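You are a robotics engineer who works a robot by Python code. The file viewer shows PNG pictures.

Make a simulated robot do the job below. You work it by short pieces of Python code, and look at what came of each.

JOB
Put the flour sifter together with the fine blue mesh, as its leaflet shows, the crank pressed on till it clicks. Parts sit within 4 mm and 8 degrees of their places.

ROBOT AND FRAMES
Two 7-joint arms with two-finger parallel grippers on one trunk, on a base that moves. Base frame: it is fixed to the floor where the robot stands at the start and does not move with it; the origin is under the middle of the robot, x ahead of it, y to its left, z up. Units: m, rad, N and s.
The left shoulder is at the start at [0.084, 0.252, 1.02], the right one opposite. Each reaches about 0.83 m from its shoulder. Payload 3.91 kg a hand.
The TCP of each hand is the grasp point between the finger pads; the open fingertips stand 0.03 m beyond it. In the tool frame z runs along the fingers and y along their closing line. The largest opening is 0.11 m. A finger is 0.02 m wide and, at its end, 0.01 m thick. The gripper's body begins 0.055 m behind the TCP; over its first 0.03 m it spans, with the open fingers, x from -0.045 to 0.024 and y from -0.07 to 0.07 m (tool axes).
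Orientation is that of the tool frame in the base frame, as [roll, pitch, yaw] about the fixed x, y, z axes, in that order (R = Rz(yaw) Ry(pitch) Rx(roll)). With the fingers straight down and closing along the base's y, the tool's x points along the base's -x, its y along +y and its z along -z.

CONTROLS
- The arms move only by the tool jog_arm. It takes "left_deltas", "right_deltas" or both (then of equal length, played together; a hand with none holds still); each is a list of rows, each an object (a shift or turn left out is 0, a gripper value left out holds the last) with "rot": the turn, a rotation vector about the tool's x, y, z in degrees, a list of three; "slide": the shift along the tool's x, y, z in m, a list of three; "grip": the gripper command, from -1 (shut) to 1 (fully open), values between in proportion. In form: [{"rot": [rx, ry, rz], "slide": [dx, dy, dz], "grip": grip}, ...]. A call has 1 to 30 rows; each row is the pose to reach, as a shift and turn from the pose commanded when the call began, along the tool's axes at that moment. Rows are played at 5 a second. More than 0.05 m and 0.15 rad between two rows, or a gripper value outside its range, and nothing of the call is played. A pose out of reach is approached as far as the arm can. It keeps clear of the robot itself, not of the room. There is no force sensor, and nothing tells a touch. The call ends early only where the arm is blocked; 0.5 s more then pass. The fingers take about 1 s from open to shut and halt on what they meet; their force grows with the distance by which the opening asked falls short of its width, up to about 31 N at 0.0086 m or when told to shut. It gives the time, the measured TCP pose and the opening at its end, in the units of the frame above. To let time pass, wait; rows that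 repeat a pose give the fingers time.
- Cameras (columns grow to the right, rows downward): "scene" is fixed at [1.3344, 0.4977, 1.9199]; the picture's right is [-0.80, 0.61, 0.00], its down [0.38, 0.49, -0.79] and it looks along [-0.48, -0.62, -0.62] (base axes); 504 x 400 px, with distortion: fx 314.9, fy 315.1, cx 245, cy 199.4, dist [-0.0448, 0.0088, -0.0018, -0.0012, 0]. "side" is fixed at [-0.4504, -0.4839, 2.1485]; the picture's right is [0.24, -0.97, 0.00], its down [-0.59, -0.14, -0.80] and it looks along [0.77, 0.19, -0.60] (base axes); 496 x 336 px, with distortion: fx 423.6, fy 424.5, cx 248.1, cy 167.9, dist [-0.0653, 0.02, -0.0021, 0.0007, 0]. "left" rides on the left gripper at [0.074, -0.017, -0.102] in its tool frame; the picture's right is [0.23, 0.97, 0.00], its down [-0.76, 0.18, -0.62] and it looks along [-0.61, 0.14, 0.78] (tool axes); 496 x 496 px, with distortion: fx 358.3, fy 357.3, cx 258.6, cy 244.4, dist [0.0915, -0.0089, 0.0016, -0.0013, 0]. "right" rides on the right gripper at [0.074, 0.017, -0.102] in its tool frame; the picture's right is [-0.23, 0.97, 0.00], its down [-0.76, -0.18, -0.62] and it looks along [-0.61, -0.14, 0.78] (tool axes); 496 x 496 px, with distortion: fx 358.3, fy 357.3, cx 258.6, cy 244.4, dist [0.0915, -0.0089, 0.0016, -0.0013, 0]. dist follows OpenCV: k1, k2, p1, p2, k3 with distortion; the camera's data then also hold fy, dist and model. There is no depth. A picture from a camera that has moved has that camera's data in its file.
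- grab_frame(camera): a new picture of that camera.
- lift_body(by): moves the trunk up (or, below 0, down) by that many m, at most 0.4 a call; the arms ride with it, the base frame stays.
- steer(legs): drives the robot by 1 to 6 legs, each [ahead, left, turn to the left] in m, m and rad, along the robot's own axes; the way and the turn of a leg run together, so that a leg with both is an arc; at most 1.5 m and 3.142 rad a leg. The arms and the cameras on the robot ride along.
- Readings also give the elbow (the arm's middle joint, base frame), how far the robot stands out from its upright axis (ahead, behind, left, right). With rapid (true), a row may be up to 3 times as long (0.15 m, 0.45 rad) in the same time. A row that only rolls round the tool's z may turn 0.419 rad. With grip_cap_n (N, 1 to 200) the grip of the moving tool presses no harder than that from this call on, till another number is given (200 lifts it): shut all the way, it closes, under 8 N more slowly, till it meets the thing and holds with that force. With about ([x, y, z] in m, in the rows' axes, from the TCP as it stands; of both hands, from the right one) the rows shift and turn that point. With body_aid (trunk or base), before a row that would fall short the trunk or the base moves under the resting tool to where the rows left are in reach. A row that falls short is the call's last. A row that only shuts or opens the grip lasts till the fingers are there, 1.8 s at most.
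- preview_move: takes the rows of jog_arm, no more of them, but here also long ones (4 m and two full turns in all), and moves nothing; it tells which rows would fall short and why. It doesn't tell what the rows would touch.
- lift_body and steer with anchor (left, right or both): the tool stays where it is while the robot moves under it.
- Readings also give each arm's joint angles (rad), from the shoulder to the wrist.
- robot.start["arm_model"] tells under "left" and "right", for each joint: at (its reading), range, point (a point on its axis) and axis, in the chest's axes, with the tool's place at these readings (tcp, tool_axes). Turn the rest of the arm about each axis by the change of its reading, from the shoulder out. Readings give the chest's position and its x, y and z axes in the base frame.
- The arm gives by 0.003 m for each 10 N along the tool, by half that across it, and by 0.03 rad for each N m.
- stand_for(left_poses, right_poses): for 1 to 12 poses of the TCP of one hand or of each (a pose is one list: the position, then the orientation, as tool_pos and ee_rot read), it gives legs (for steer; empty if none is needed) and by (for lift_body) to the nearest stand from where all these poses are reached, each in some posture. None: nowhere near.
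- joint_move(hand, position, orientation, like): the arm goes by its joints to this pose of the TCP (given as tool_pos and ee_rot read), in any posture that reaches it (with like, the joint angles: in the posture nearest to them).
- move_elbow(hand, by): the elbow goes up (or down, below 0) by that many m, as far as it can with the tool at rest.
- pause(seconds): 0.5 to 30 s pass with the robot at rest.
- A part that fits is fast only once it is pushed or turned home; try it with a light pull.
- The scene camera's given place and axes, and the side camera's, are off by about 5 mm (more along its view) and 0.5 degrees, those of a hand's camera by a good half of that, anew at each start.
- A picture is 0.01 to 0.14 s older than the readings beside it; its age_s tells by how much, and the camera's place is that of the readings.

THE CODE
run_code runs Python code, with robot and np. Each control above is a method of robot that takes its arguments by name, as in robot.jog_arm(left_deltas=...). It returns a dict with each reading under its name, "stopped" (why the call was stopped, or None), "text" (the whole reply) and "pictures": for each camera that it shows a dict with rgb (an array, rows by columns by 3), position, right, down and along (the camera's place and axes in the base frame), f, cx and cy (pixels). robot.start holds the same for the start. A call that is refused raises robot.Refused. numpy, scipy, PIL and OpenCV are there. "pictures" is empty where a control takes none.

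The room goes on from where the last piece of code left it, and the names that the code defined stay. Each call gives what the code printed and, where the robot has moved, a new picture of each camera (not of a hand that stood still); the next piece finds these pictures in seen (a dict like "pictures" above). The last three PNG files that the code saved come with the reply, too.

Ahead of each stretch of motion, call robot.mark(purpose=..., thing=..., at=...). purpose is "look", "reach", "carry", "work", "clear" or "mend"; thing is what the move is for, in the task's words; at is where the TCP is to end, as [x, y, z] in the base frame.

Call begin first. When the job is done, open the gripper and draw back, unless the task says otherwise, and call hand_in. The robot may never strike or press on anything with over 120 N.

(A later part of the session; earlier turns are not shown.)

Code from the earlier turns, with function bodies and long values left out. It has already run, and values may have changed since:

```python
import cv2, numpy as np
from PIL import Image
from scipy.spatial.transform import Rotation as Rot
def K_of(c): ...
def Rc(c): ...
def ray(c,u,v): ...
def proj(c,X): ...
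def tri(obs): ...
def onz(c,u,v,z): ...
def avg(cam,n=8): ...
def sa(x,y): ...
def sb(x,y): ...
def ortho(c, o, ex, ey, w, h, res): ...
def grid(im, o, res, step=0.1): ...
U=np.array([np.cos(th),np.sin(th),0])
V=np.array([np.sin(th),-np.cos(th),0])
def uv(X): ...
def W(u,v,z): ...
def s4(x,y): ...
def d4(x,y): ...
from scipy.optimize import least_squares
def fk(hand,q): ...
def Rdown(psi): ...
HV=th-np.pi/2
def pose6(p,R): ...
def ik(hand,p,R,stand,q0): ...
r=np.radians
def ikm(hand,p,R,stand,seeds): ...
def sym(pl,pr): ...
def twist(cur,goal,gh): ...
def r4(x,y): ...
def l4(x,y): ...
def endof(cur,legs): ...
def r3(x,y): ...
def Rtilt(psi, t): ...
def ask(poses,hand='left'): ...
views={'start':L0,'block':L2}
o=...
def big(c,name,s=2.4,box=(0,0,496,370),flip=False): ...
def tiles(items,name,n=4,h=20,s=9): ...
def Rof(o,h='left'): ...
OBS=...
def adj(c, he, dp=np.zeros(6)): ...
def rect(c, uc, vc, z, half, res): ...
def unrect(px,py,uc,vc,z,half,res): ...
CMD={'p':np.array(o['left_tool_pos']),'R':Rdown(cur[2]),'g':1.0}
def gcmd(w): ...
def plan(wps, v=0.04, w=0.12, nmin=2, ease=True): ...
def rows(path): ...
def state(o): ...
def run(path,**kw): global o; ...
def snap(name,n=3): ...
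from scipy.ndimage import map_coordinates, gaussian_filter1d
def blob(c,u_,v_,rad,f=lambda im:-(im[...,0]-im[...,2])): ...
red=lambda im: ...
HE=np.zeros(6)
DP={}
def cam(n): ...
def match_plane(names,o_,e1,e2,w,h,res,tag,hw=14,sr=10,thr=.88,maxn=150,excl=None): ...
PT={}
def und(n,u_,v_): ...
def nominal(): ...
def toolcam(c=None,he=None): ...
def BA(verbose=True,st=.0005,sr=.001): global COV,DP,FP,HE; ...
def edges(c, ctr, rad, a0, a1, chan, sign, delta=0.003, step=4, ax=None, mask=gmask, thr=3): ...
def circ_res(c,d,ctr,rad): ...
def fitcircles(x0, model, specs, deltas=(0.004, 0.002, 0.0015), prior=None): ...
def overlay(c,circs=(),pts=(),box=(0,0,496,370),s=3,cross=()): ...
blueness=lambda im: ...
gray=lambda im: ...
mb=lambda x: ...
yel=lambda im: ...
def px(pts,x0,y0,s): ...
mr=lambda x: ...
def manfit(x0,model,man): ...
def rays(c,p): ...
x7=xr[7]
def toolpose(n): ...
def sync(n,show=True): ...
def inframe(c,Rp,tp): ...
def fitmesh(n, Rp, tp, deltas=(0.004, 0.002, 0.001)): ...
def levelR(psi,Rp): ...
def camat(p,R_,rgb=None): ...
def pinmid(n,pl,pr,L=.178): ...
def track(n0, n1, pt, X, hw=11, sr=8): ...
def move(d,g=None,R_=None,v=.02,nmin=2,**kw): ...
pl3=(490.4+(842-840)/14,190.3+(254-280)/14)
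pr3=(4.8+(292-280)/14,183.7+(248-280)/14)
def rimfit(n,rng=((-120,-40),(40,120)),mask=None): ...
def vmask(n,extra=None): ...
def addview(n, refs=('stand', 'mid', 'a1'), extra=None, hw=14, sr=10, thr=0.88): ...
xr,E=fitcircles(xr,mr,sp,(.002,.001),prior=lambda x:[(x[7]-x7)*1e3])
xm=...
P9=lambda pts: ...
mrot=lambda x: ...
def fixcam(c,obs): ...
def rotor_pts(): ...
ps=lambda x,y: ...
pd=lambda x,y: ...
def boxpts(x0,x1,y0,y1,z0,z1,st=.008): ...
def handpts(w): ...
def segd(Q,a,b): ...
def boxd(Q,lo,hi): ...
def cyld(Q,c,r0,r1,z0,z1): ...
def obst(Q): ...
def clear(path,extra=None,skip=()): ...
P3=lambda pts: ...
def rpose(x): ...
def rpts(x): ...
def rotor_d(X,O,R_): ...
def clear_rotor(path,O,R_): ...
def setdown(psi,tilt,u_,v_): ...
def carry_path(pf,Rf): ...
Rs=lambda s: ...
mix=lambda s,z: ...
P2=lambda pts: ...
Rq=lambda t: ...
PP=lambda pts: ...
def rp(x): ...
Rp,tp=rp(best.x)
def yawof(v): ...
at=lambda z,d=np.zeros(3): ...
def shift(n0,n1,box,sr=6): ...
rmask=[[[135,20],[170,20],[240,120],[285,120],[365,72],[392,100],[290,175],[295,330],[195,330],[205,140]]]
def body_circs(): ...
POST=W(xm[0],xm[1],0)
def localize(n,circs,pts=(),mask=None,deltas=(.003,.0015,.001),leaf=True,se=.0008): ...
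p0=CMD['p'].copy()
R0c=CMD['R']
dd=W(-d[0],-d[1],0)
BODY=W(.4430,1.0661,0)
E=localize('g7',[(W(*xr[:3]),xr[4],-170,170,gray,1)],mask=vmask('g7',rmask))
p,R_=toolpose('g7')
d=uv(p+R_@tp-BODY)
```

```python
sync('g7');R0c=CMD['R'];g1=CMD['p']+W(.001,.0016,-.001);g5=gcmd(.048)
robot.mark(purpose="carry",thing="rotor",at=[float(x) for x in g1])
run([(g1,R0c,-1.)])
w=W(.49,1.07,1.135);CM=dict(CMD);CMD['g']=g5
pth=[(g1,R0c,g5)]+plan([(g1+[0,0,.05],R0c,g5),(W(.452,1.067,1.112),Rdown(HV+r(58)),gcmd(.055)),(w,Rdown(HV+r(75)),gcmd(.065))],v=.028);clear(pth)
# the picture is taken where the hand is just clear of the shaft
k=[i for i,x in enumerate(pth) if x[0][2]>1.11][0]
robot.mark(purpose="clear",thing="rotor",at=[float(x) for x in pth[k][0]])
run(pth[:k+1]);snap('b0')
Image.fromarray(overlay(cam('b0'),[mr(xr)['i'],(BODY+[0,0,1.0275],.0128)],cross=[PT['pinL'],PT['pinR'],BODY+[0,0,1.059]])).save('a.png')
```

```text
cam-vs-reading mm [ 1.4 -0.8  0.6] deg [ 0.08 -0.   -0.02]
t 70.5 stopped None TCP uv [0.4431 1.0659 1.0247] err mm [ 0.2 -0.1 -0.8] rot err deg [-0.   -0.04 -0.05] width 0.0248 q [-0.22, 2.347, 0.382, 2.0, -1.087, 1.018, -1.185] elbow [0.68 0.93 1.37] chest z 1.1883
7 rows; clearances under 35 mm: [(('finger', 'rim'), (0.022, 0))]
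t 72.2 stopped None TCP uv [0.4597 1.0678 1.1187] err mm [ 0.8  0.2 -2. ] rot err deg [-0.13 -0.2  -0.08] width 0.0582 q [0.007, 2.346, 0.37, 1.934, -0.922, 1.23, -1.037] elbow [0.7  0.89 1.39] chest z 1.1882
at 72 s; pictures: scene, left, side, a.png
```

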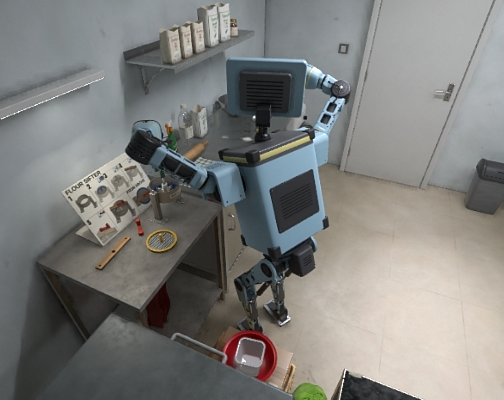

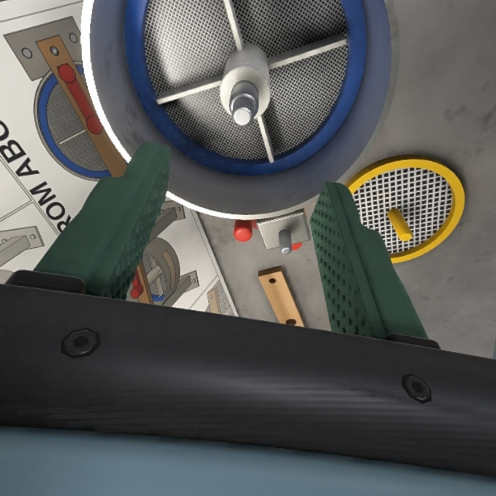

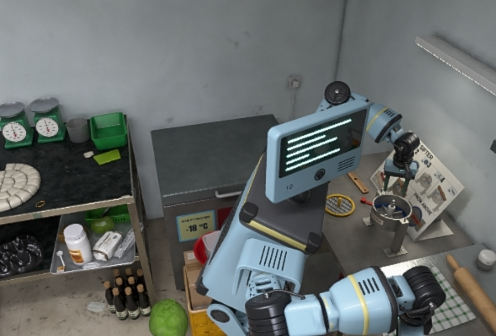

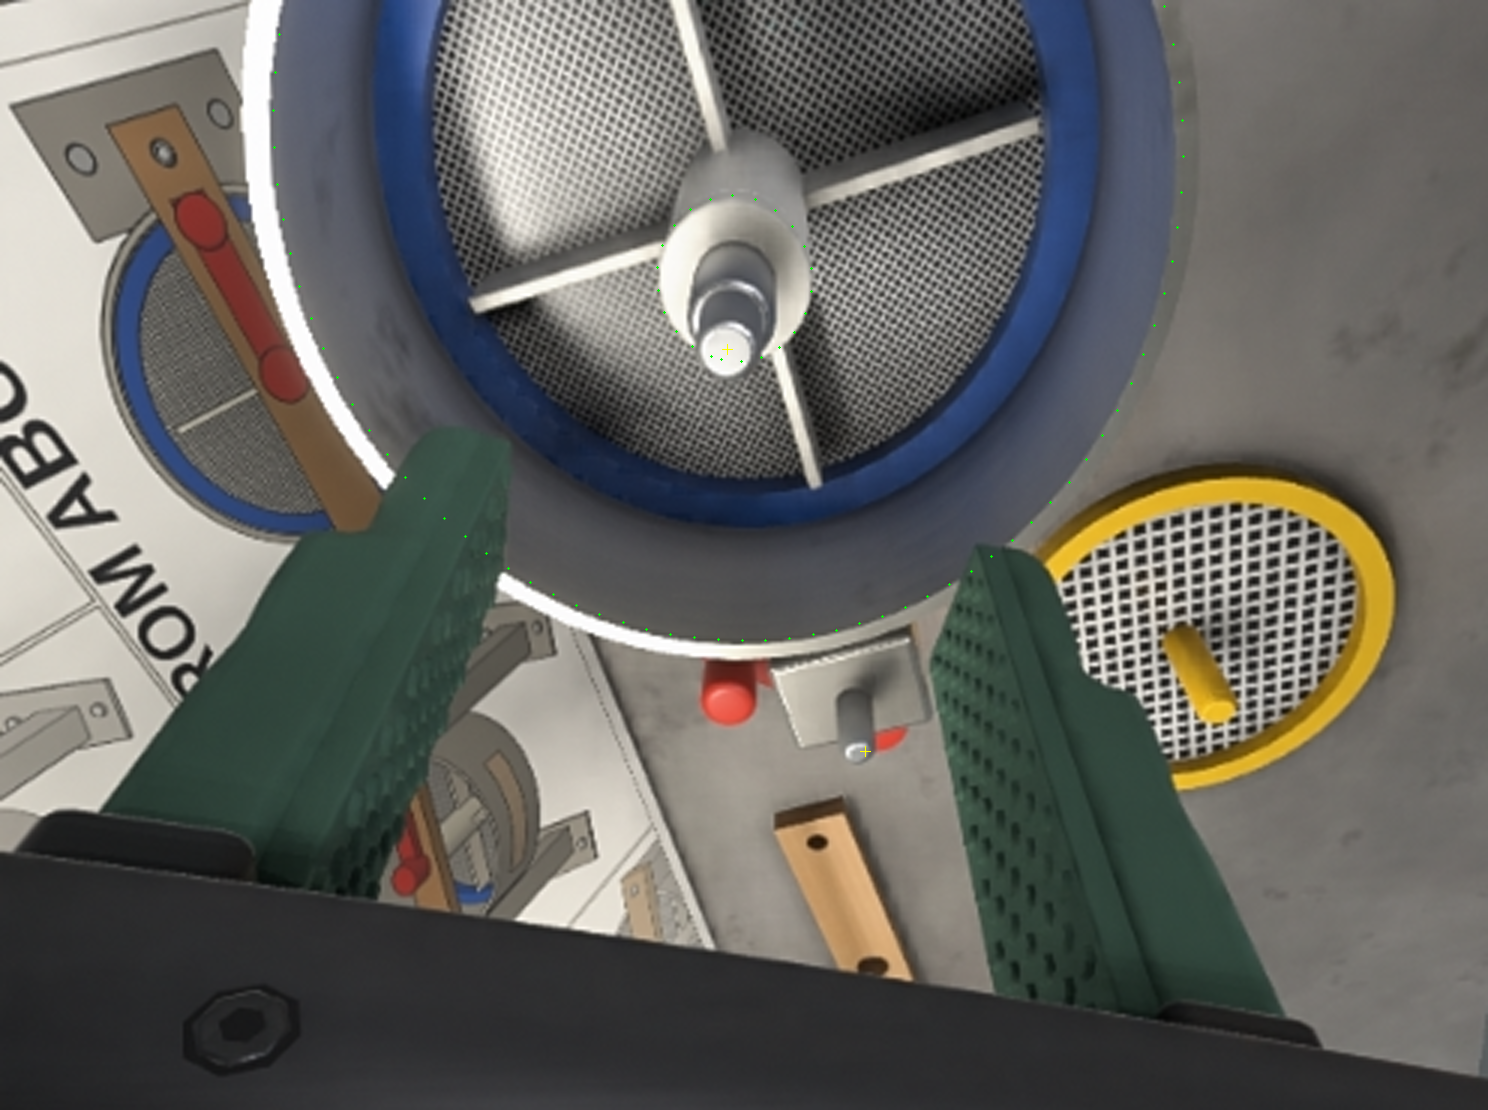

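```python
addview('b0',refs=('r0','stand','mid'),extra=[[[78,0],[402,0],[390,130],[310,255],[230,245],[165,200],[95,120]]])
c=views['b0'];tiles([(c,285.5,250.3),(c,241.7,116.7),(c,405.5,236),(c,242.3,233.5),(c,272,280.3)],'b.png',n=5,h=16,s=9)
sync('b0')
BY=np.arctan2((PT['h1']-PT['h2'])@U,(PT['h1']-PT['h2'])@V);print(np.degrees(BY));Rbar=Rdown(HV+BY)
gp=np.r_[PT['hm'][:2],.8935]
robot.mark(purpose="reach",thing="wooden bar",at=[float(x) for x in gp])
pth=plan([(W(.60,1.085,1.115),Rdown(HV+r(80)),gcmd(.07)),(W(.765,1.105,1.0),Rbar,gcmd(.075))],v=.036);clear(pth)
run(pth);snap('b1')
Image.fromarray(overlay(cam('b1'),cross=[PT['h1'],PT['hm'],PT['h2']])).save('a.png')
```

```text
b0 leaflet points 10
cam-vs-reading mm [0.5 0.7 1. ] deg [ 0.    0.01 -0.04]
94.85296889505211
10 rows; clearances under 35 mm: []
t 75.0 stopped None TCP uv [0.7655 1.1015 1.0019] err mm [ 0.5 -3.5  1.9] rot err deg [-0.05 -0.17 -0.15] width 0.075 q [0.686, 1.955, -0.672, 1.674, -1.216, 1.208, -1.168] elbow [0.83 0.82 1.29] chest z 1.1883
at 75 s; pictures: scene, left, side, b.png, a.png
```

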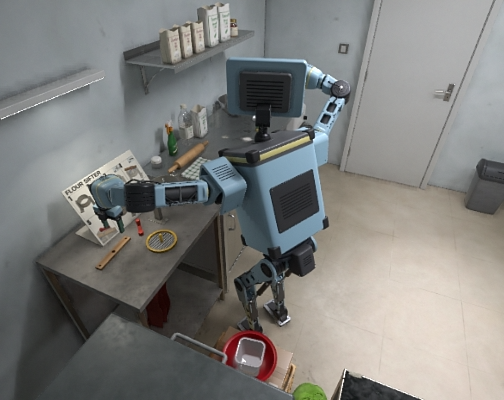

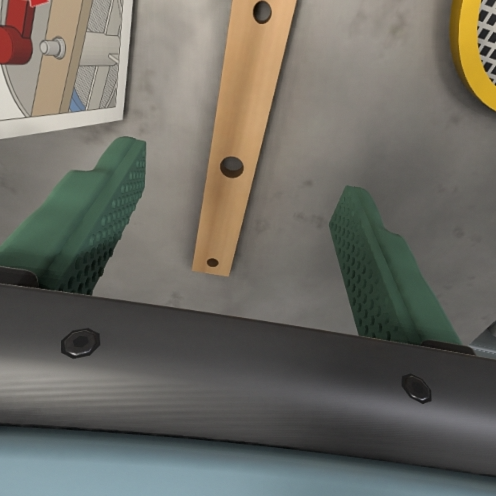

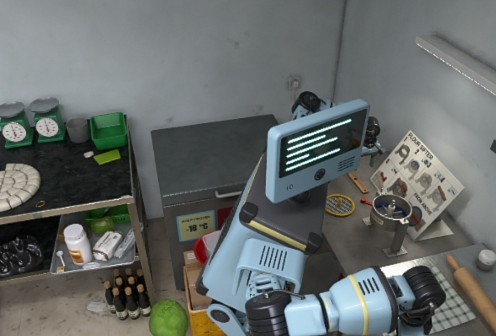

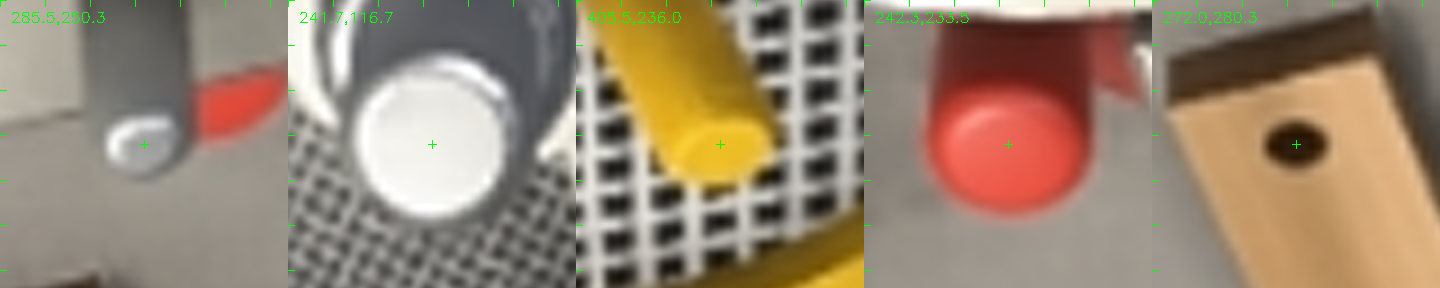

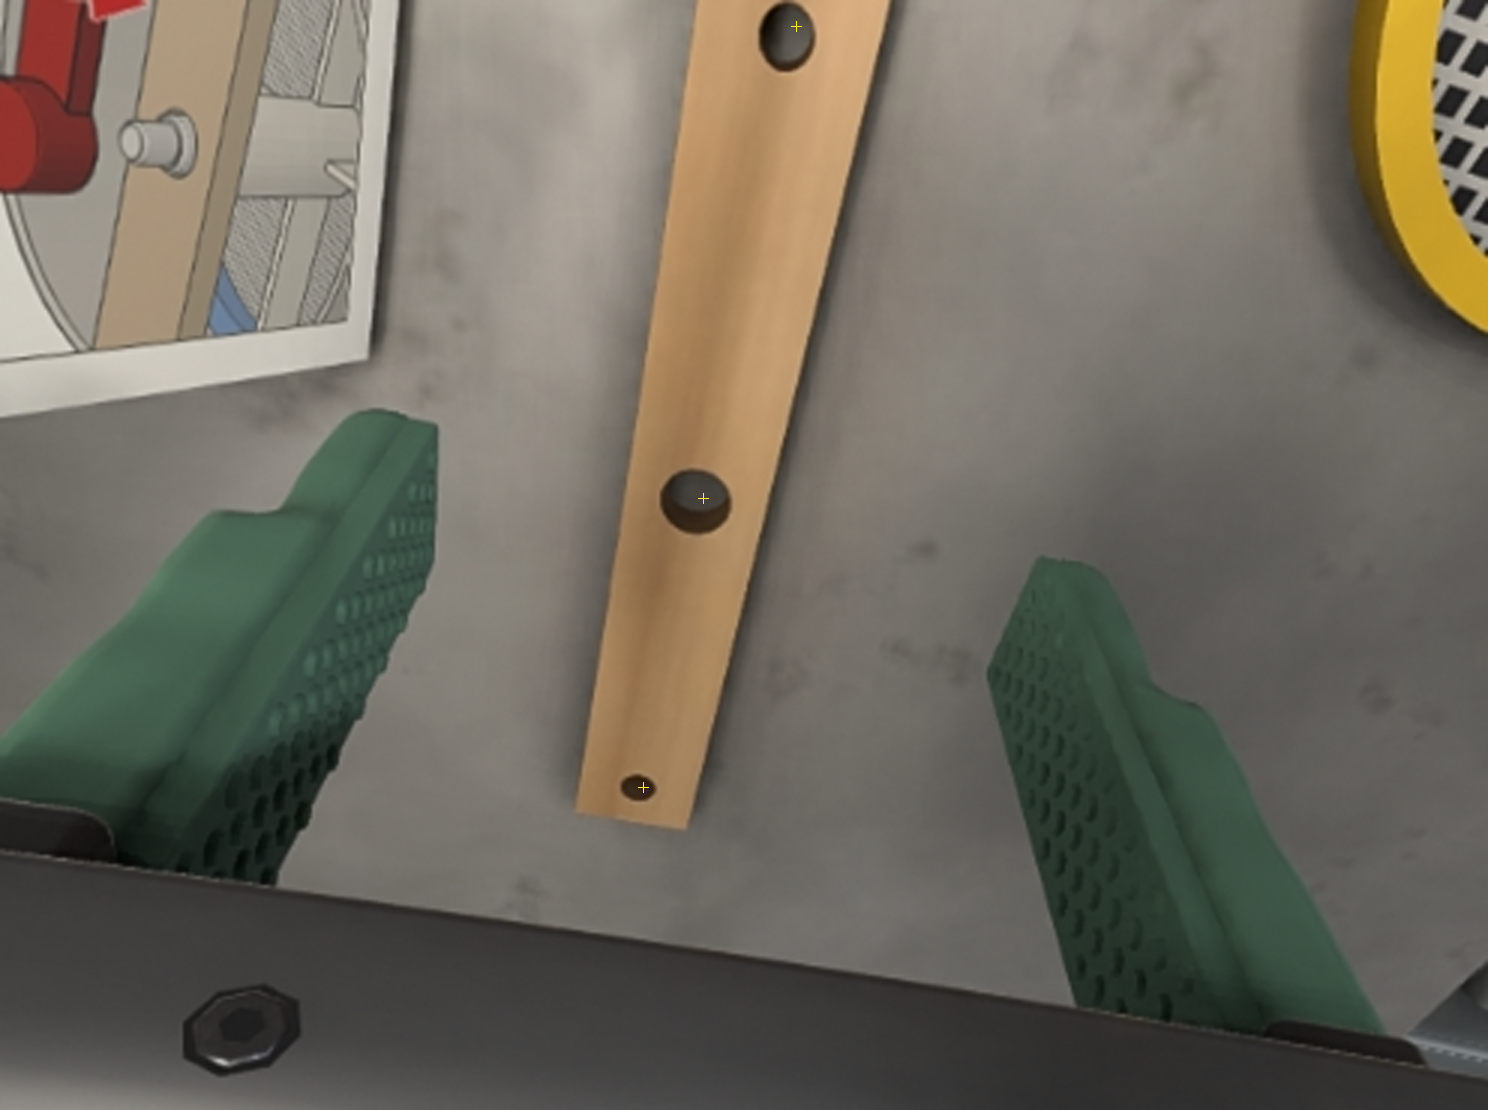

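```python
OBS['pinL'].append(('b0',285.2,250.3));OBS['yel'].append(('b0',405.6,236.6));OBS['knob'].append(('b0',242.5,234.0));OBS['BL'].append(('b1',122.6,119.3))
addview('b1',refs=('a1','f1','r0','mid'))
BA(False);print(HE*1e3,DP['b0']*1e3,DP['b1']*1e3)
for k in('pinL','pinR','hub','knob'): print(k,uv(PT[k]))
sp=[(cam('stand'),'i',-180,180,gray,1),(cam('stand'),'o',-180,180,gray,-1),(cam('mid'),'i',-180,180,gray,1),(cam('mid'),'o',-180,180,gray,-1),(cam('stand'),'l',-90,90,gray,-1),(cam('mid'),'l',-90,90,gray,-1),(cam('r0'),'i',-180,180,gray,1,vmask('r0')),(cam('r0'),'o',120,240,gray,-1,vmask('r0')),(cam('b0'),'i',-130,130,gray,1,vmask('b0')),(cam('b0'),'o',-130,130,gray,-1,vmask('b0'))]
xr,E=fitcircles(xr,mr,sp,(.002,.001),prior=lambda x:[(x[7]-x7)*1e3]);print('rim',xr,'pin mid',uv(PT['pinL']+PT['pinR'])/2,np.linalg.norm(PT['pinL']-PT['pinR']))
c=cam('b0')
for z in(1.057,1.0585,1.06): print('tip',uv(onz(c,241.4,116.7,z)))
for z in(1.026,1.0275): print('hub top',uv(onz(c,244.8,92.5,z)),'blades',uv(onz(c,158.0,101.3,z-.041)+onz(c,346,41.3,z-.041))/2)
c=cam('b1');wood=lambda im:im[...,0]-im[...,2];ZB=.872
def holes(x):
    e=W(np.sin(x[2]),np.cos(x[2]),0);m=W(x[0],x[1],x[6]);return {'m':(m,x[3]),'a':(m+x[5]*e,x[4]),'b':(m-x[5]*e,x[4])}
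m0=uv(onz(c,231.6,166.8,ZB));h0=onz(c,212.3,262.1,ZB)-onz(c,262,11.8,ZB)
xh,E=fitcircles([m0[0],m0[1],np.arctan2(h0@U,h0@V),.008,.005,.0888,ZB],holes,[(c,k,-180,176,lambda im:im[...,0],1,None) for k in'mab'],(.002,.001),prior=lambda x:[(x[5]-.0888)*1e5]);print(xh,np.degrees(xh[2]))
e=W(np.sin(xh[2]),np.cos(xh[2]),0);nn=np.cross([0,0,1],e);m=W(xh[0],xh[1],xh[6])
print('corners',[((onz(c,*q,xh[6])-m)@e,(onz(c,*q,xh[6])-m)@nn) for q in((191.7,270.2),(229,276))])
```

```text
b1 leaflet points 7
[ 4.6436  0.0534  8.4195 -0.4248  3.4014 -1.0716] [ 0.4945 -0.2178 -0.4809  0.1385  0.3232 -0.737 ] [ 0.0602 -0.0647 -0.2096  0.1721 -0.017   0.1122]
pinL [0.532  1.0638 1.0454]
pinR [0.355  1.0689 1.0475]
hub [0.6582 1.0714 0.879 ]
knob [0.6167 1.1205 0.9003]
n [55, 55, 59, 57, 38, 14, 80, 31, 52, 31] median mm 0.144
rim [0.4432 1.0665 1.0264 0.0754 0.0716 0.9614 0.0625 0.9655] pin mid [0.4435 1.0663 1.0465] 0.17701196135924702
tip [0.4437 1.0662 1.057 ]
tip [0.4432 1.066  1.0585]
tip [0.4427 1.0658 1.06  ]
hub top [0.4427 1.0653 1.026 ] blades [0.4439 1.0654 0.985 ]
hub top [0.4423 1.0652 1.0275] blades [0.4436 1.0653 0.9865]
n [90, 90, 68] median mm 0.057
[0.8086 1.1027 1.6553 0.008  0.0048 0.0888 0.8717] 94.8429458096628
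corners [(np.float64(0.10155186246240276), np.float64(-0.015440718633762908)), (np.float64(0.10124335773263458), np.float64(0.01644544593581269))]
at 75 s; pictures: none, as the robot has not moved
```

```python
for n,pl,pr in(('r3',(440.0,218.6),(16.3,130.4)),('stand',(334.3,5.3),(140.5,68.0)),('m2',(473.6,174.9),(18.1,169.4)),('m3',pl3,pr3)):
    m_,ang=pinmid(n,pl,pr,.1776);print(n,uv(m_),ang)
sync('b1');Rbar=Rdown(HV+xh[2]);gp=W(xh[0],xh[1],.894)
robot.mark(purpose="reach",thing="wooden bar",at=[float(x) for x in gp])
pth=plan([(gp+[0,0,.045]-.006*U,Rbar,gcmd(.058)),(gp+[0,0,.012],Rbar,gcmd(.05)),(gp,Rbar,gcmd(.046))],v=.024);clear(pth,skip=('bar',))
run(pth+[(gp,Rbar,-1.),(gp,Rbar,-1.)],grip_cap_n=16);snap('b2')
if .027<o['left_gripper_width']<.035:
    robot.mark(purpose="carry",thing="wooden bar",at=[float(x) for x in BODY+[0,0,1.066]])
    run(plan([(gp+[0,0,.045]-.004*V,Rbar,-1.)],v=.018));snap('b3')
    Image.fromarray(np.hstack([overlay(cam(n),box=(100,0,400,330),s=3) for n in('b2','b3')])).save('a.png')
```

```text
r3 [0.4429 1.0662 1.047 ] -2.054567155691554
stand [0.4433 1.0662 1.0459] -1.9379518497793717
m2 [0.4427 1.0665 1.0462] -2.198398524495039
m3 [0.443  1.0659 1.0459] -2.1262757254713214
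cam-vs-reading mm [ 0.5  1.5 -0.8] deg [ 0.08  0.06 -0.01]
5 rows; clearances under 35 mm: [(('finger', 'table'), (0.004, 4)), (('finger', 'leaflet'), (0.031, 4))]
t 77.5 stopped None TCP uv [0.8082 1.1031 0.8942] err mm [-0.4  0.5  0.2] rot err deg [0.22 0.15 0.26] width 0.0317 q [0.63, 1.798, -0.831, 1.522, -1.283, 1.023, -1.267] elbow [0.84 0.84 1.24] chest z 1.1883
t 78.5 stopped None TCP uv [0.8076 1.0997 0.9391] err mm [-1.   1.   0.1] rot err deg [0.16 0.16 0.26] width 0.0317 q [0.663, 1.894, -0.822, 1.573, -1.216, 1.072, -1.281] elbow [0.84 0.82 1.27] chest z 1.1883
at 78 s; pictures: scene, left, side, a.png
```

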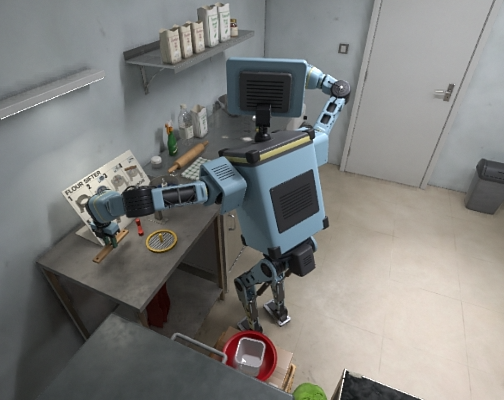

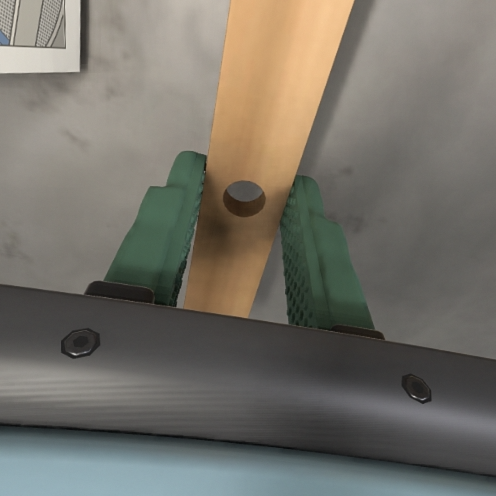

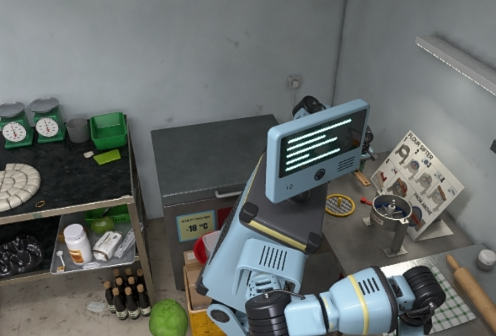

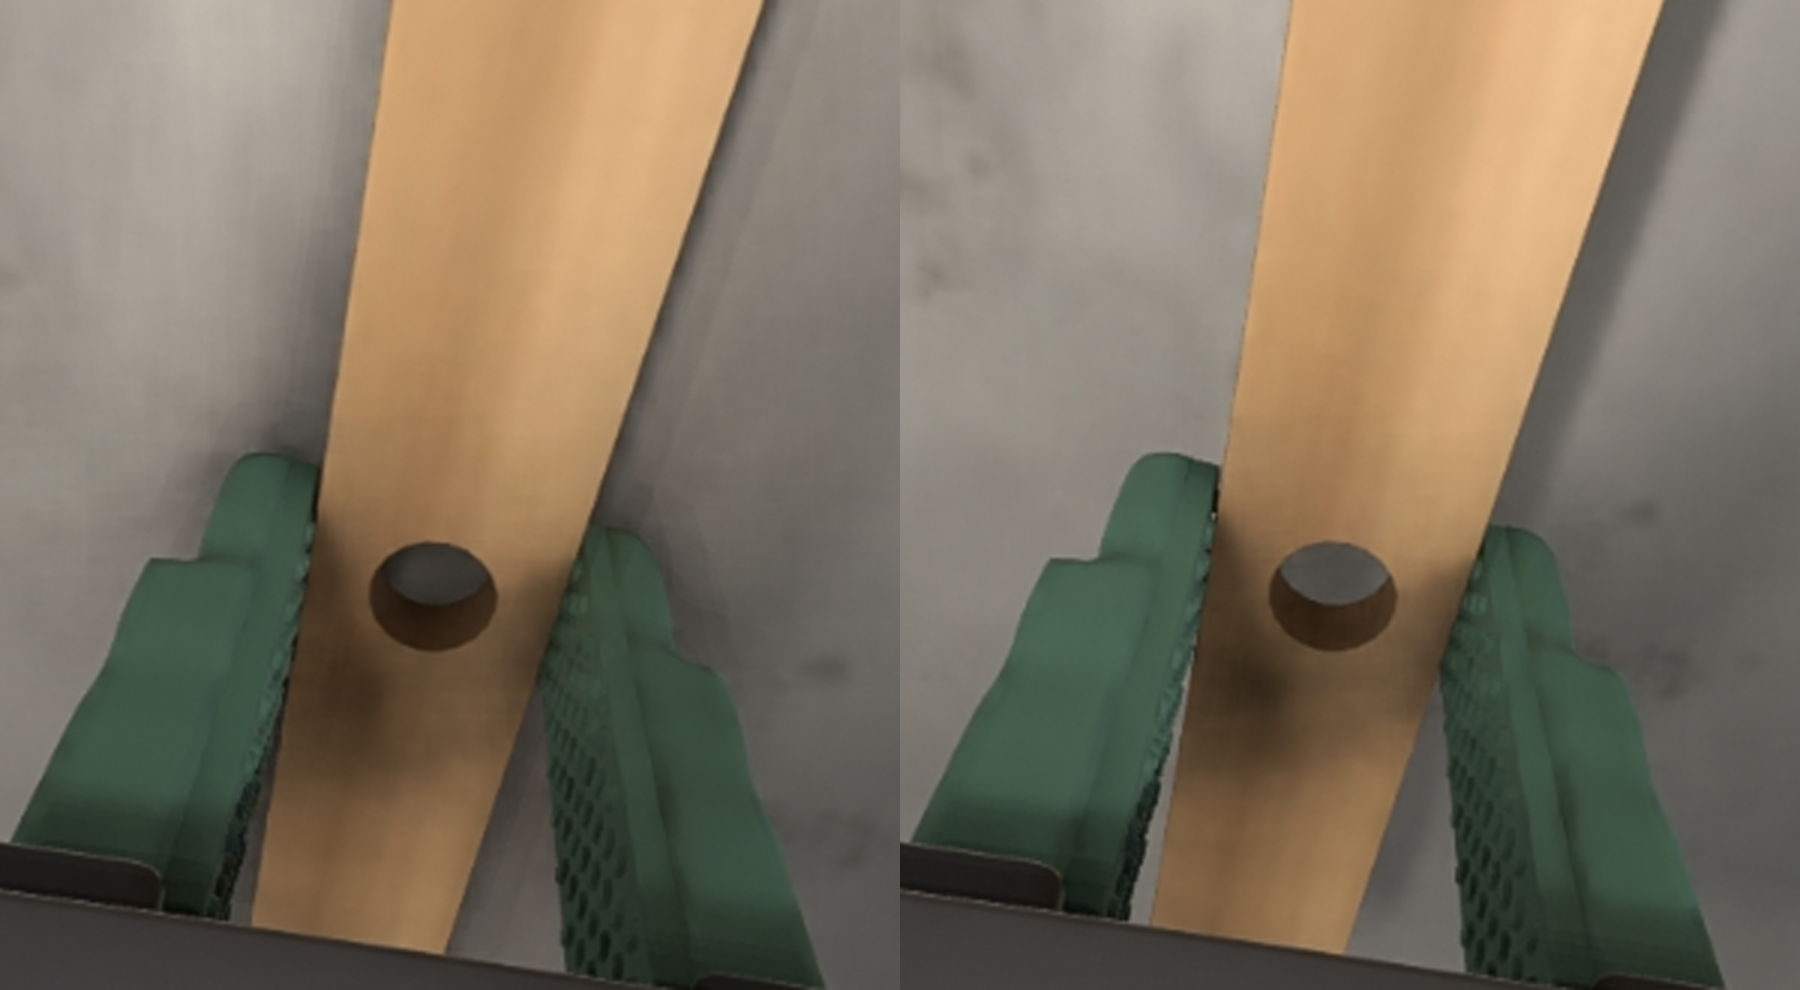

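```python
def line_edges(c,a,b,nrm,chan,sign,delta=.002,n=30):
    im=cv2.GaussianBlur(chan(c['rgb'].astype(float)),(0,0),.6);out=[];s=np.linspace(-delta,delta,61)
    for t in np.linspace(0,1,n):
        p=proj(c,np.array(a)*(1-t)+np.array(b)*t+s[:,None]*np.array(nrm))
        if p.min()<2 or p.max()>493: continue
        g=gaussian_filter1d(np.gradient(map_coordinates(im,[p[:,1],p[:,0]],order=3))/np.linalg.norm(np.gradient(p,axis=0),axis=1)*sign,1.5);i=g.argmax()
        if 1<i<59 and g[i]>3:
            k=i+(g[i-1]-g[i+1])/(2*(g[i-1]-2*g[i]+g[i+1]));out.append([np.interp(k,np.arange(61),p[:,0]),np.interp(k,np.arange(61),p[:,1])])
    return np.array(out).reshape(-1,2)
def onplane(c,e,z=0):
    d=rays(c,e);return c['position']+d*((z-c['position'][2])/d[:,2])[:,None]
def fitbar(n,x0=np.array([0,0,.0222,0,0,0.]),deltas=(.003,.0012)):
    # origin: centre of the middle hole in the bar's top; x toward the far end
    t=toolcam(views[n]);pose=lambda x:(np.diag([-1,1,-1.])@Rot.from_rotvec(x[3:]).as_matrix(),x[:3]);x=x0.copy()
    for dl in deltas:
        c=inframe(t,*pose(x));e1=line_edges(c,[-.06,.016,0],[.04,.016,0],[0,1,0],wood,-1,dl);e2=line_edges(c,[-.06,-.016,0],[.04,-.016,0],[0,-1,0],wood,-1,dl);e3=edges(c,[0,0,0],.008,-180,176,lambda im:im[...,0],1,dl,6,mask=None)
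        def f(x):
            c=inframe(t,*pose(x));return np.r_[(onplane(c,e1)[:,1]-.016)/1e-4,(onplane(c,e2)[:,1]+.016)/1e-4,circ_res(c,rays(c,e3),np.zeros(3),.008)/1e-4,x[3]/.003,x[4]/.01,(x[2]-.0222)/.001]
        s=least_squares(f,x,loss='soft_l1',x_scale=1e-3);x=s.x
    print(n,len(e1),len(e2),len(e3),'pos mm',(x[:3]*1e3).round(2),'deg',np.degrees(x[3:]).round(2),np.median(np.abs(s.fun)).round(2));return pose(x)
fitbar('b2');Rp,tp=fitbar('b3')
part=boxpts(-.1014,.1014,-.016,.016,-.012,0,.004)@Rp.T+tp
PY=92.08;R_=levelR(HV+r(PY),Rp);Rb=levelR(HV+r(PY-(yawof(R_@Rp[:,0])-PY)),Rp);print(yawof(Rb@Rp[:,0]))
BODY=W(.4431,1.0662,0);at=lambda z,d=np.zeros(3):BODY+[0,0,z]-Rb@tp+d   # z of the bar's top
sync('b3')
pth=plan([(W(.785,1.09,1.03),CMD['R'],-1.),(W(.69,1.075,1.115),Rb,-1.),(W(.55,1.067,1.125),Rb,-1.),(at(1.098,.01*U),Rb,-1.),(at(1.079),Rb,-1.)],v=.028)
clear(pth,part,skip=('bar',));print(robot.preview_move(left_deltas=rows(pth))['text'])
print('over shaft',[round(float(cyld(np.c_[X@U,X@V,X[:,2]],[.4431,1.066],0,.007,1.0,1.0585).min()),3) for p_,R2,g in pth for X in[part@R2.T+p_]])
```

```text
b2 30 29 60 pos mm [-0.86 -0.09 21.96] deg [-0.2  -0.16 -0.12] 0.38
b3 30 29 60 pos mm [-0.85 -0.11 22.02] deg [-0.06 -0.23 -0.13] 0.43
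92.07999999999998
cam-vs-reading mm [ 0.3 -1.1  0.5] deg [-0.05 -0.03 -0.03]
18 rows; clearances under 35 mm: [(('part', 'postL'), (0.02, 17)), (('part', 'postR'), (0.02, 17))]
every row is in reach
over shaft [0.263, 0.255, 0.245, 0.236, 0.223, 0.203, 0.178, 0.151, 0.125, 0.096, 0.066, 0.042, 0.032, 0.032, 0.031, 0.029, 0.026, 0.008]
at 78 s; pictures: scene, side
```

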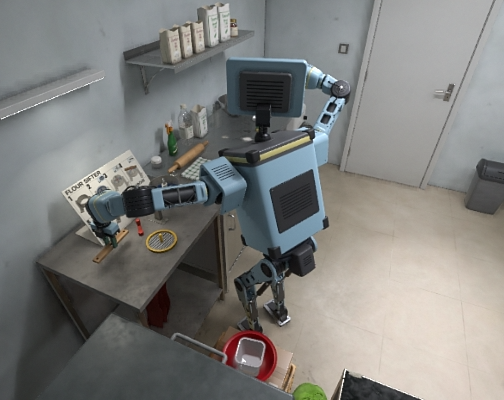

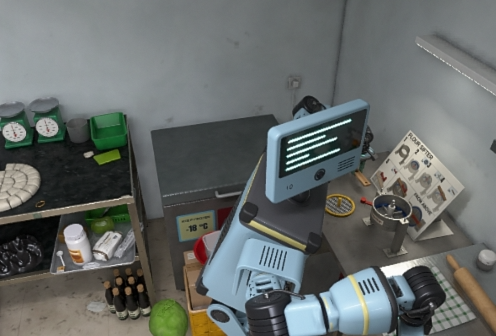

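```python
robot.mark(purpose="carry",thing="wooden bar",at=[float(x) for x in at(1.043)])
run(pth);snap('b4');Rq,tq=fitbar('b4')
bmask=[[[222,0],[362,0],[255,330],[178,320]]]
def bar_offset(n):
    addview(n,refs=('b0','r0','stand'),extra=bmask+[[[40,0],[460,0],[440,190],[330,330],[170,300],[70,190]]])
    E=localize(n,[(W(*xr[:3]),xr[4],-130,130,gray,1),(W(*xr[:3]),xr[3],-130,130,gray,-1)],mask=vmask(n,bmask))
    p,R_=toolpose(n);d=uv(p+R_@tq-BODY);a=R_@Rq[:,0];print('hole - axis mm',(d[:2]*1e3).round(2),'top z',d[2].round(4),'yaw',yawof(a).round(2),'slope deg',np.degrees(a[2]).round(2),np.degrees((R_@Rq[:,1])[2]).round(2))
    Image.fromarray(overlay(cam(n),[mr(xr)['i']],E,cross=[PT['pinL'],BODY+[0,0,1.0585]])).save('a.png');return d,yawof(a)
d,yw=bar_offset('b4')
```

```text
t 82.5 stopped None TCP uv [0.4401 1.0667 1.0983] err mm [-2.3  0.6 -2.7] rot err deg [-0.14  0.13  0.08] width 0.0317 q [-0.089, 2.349, 0.436, 1.946, -0.967, 1.197, -0.449] elbow [0.69 0.91 1.38] chest z 1.1893
b4 30 28 55 pos mm [-0.91 -0.15 21.82] deg [ 0.   -0.25 -0.2 ] 0.35
b4 leaflet points 11
b4 edges [51, 39] pts 11 dp [ 0.54 -0.94 -0.08  0.89  0.39  0.69] cost 4.4
hole - axis mm [-0.92  0.2 ] top z 1.0771 yaw 92.12 slope deg 0.22 -0.04
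at 82 s; pictures: scene, left, side, a.png
```

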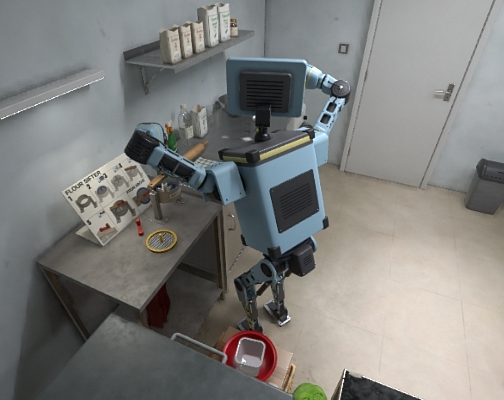

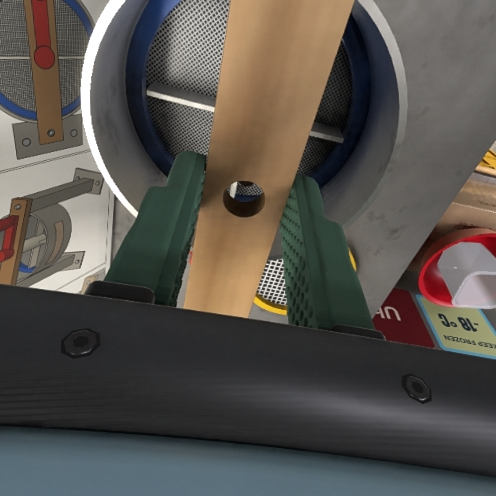

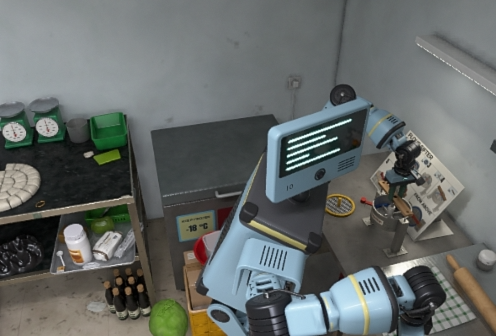

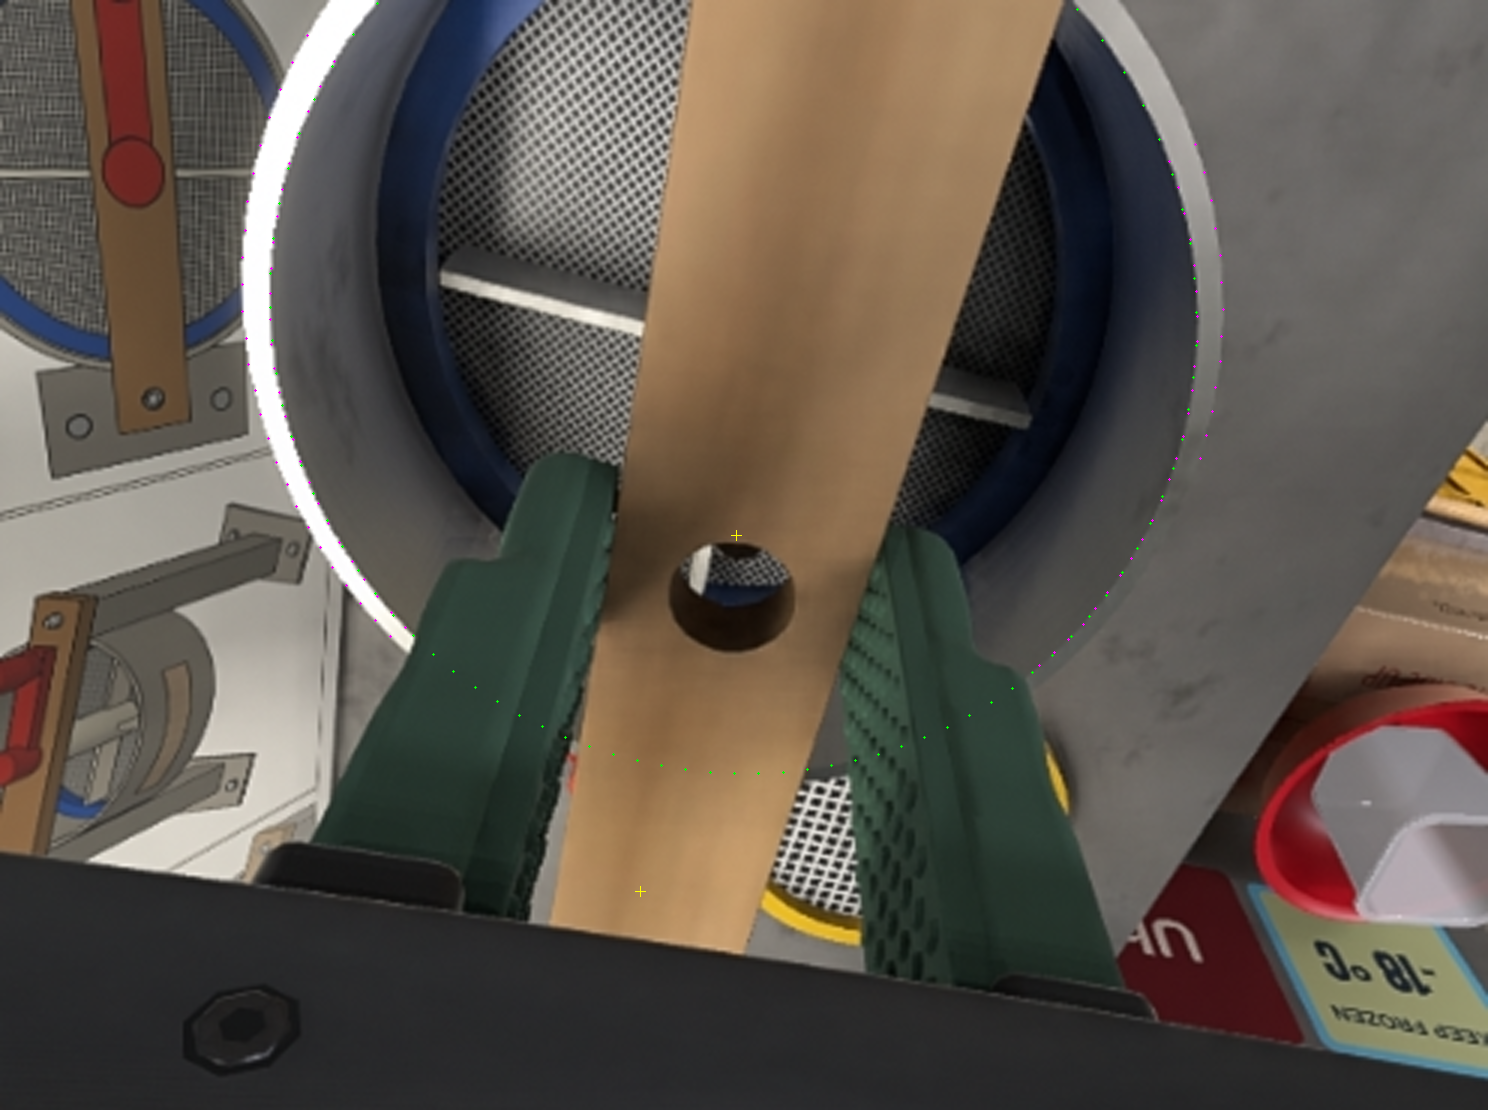

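```python
for nm,ob in(('postR corner',[('r3',4.3,68.8),('r0',12.3,119.8)]),('postL corner',[('r3',462.7,174.3),('r0',356.7,164.7)])): print(nm,uv(tri([(cam(a),b,c) for a,b,c in ob])[0]))
move(W(-d[0],-d[1],1.0605-d[2]),v=.006);snap('b5');Rq,tq=fitbar('b5');d,yw=bar_offset('b5')
```

```text
postR corner [0.338  1.06   1.0169]
postL corner [0.5398 1.0469 1.0306]
t 83.4 stopped None TCP uv [0.4409 1.0676 1.0832] err mm [-2.4  1.6 -1.2] rot err deg [-0.14  0.13  0.08] width 0.0317 q [-0.115, 2.347, 0.424, 1.958, -0.991, 1.159, -0.438] elbow [0.68 0.91 1.38] chest z 1.1893
b5 30 29 58 pos mm [-0.9  -0.14 21.84] deg [-0.03 -0.19 -0.17] 0.34
b5 leaflet points 6
b5 edges [50, 37] pts 6 dp [ 0.01 -0.11  1.67 -0.46 -0.5  -0.39] cost 3.2
hole - axis mm [-0.29  0.78] top z 1.0615 yaw 92.17 slope deg 0.09 -0.01
at 83 s; pictures: scene, left, side, a.png
```

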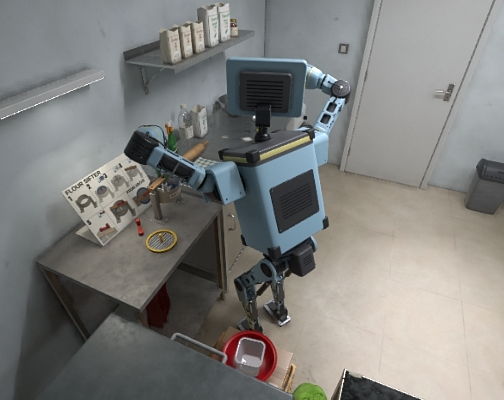

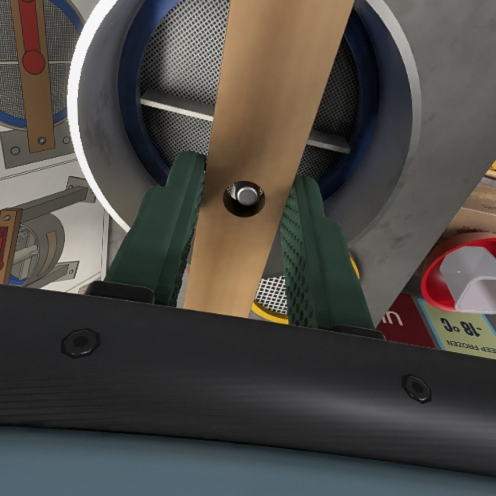

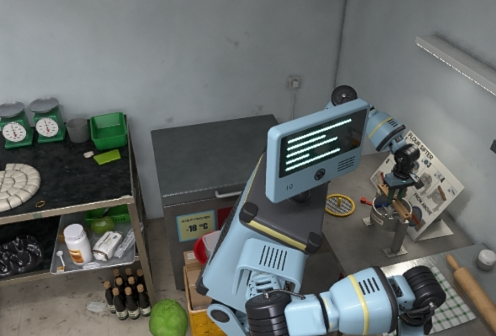

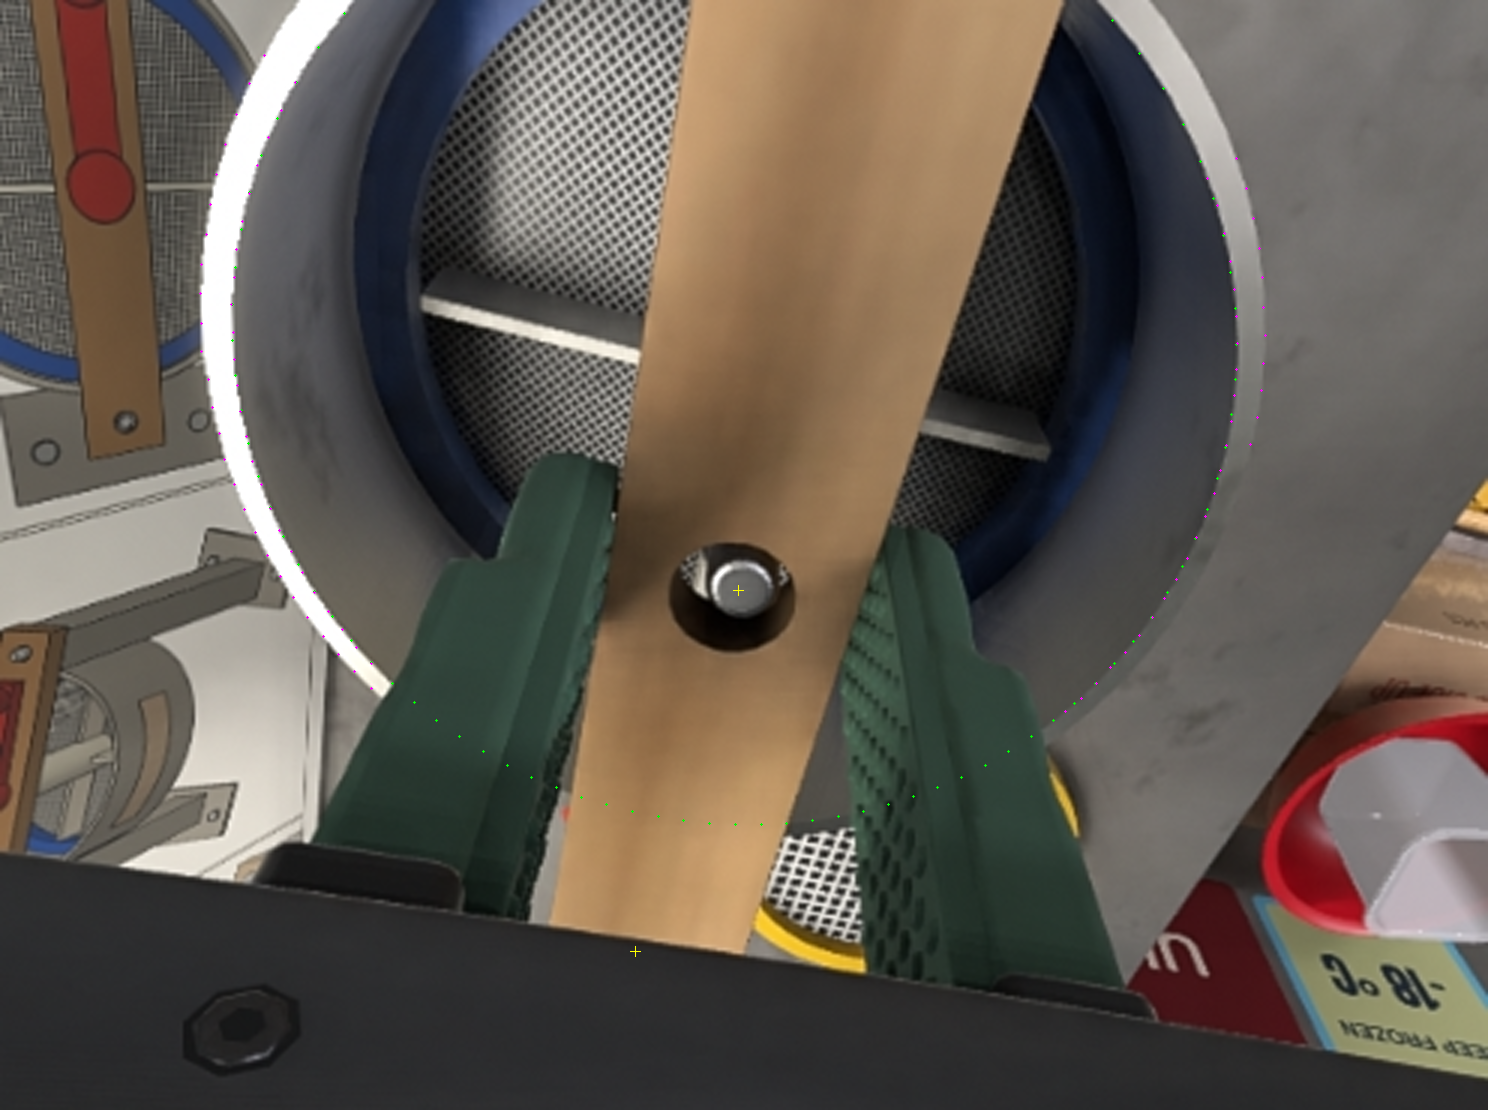

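```python
p0=CMD['p'].copy();R0c=CMD['R'];dd=W(.0003,-.0011,0)
run([(p0+dd+[0,0,-z],R0c,-1.) for z in(.001,.004,.008,.013,.017,.0195)]);snap('b6');Rq,tq=fitbar('b6');d,yw=bar_offset('b6')
```

```text
t 85.0 stopped None TCP uv [0.442  1.0649 1.0632] err mm [-1.6  0.1 -1.7] rot err deg [-0.15  0.01  0.08] width 0.0317 q [-0.145, 2.344, 0.408, 1.977, -1.023, 1.114, -0.422] elbow [0.69 0.92 1.38] chest z 1.1893
b6 30 29 51 pos mm [-0.64 -0.13 21.66] deg [-0.23 -2.43 -0.31] 0.42
b6 leaflet points 2
b6 edges [53, 38] pts 2 dp [ 0.51 -0.61 -1.18  0.41 -0.18  0.5 ] cost 3.8
hole - axis mm [ 0.16 -0.2 ] top z 1.043 yaw 91.98 slope deg 2.3 -0.16
at 85 s; pictures: scene, left, side, a.png
```

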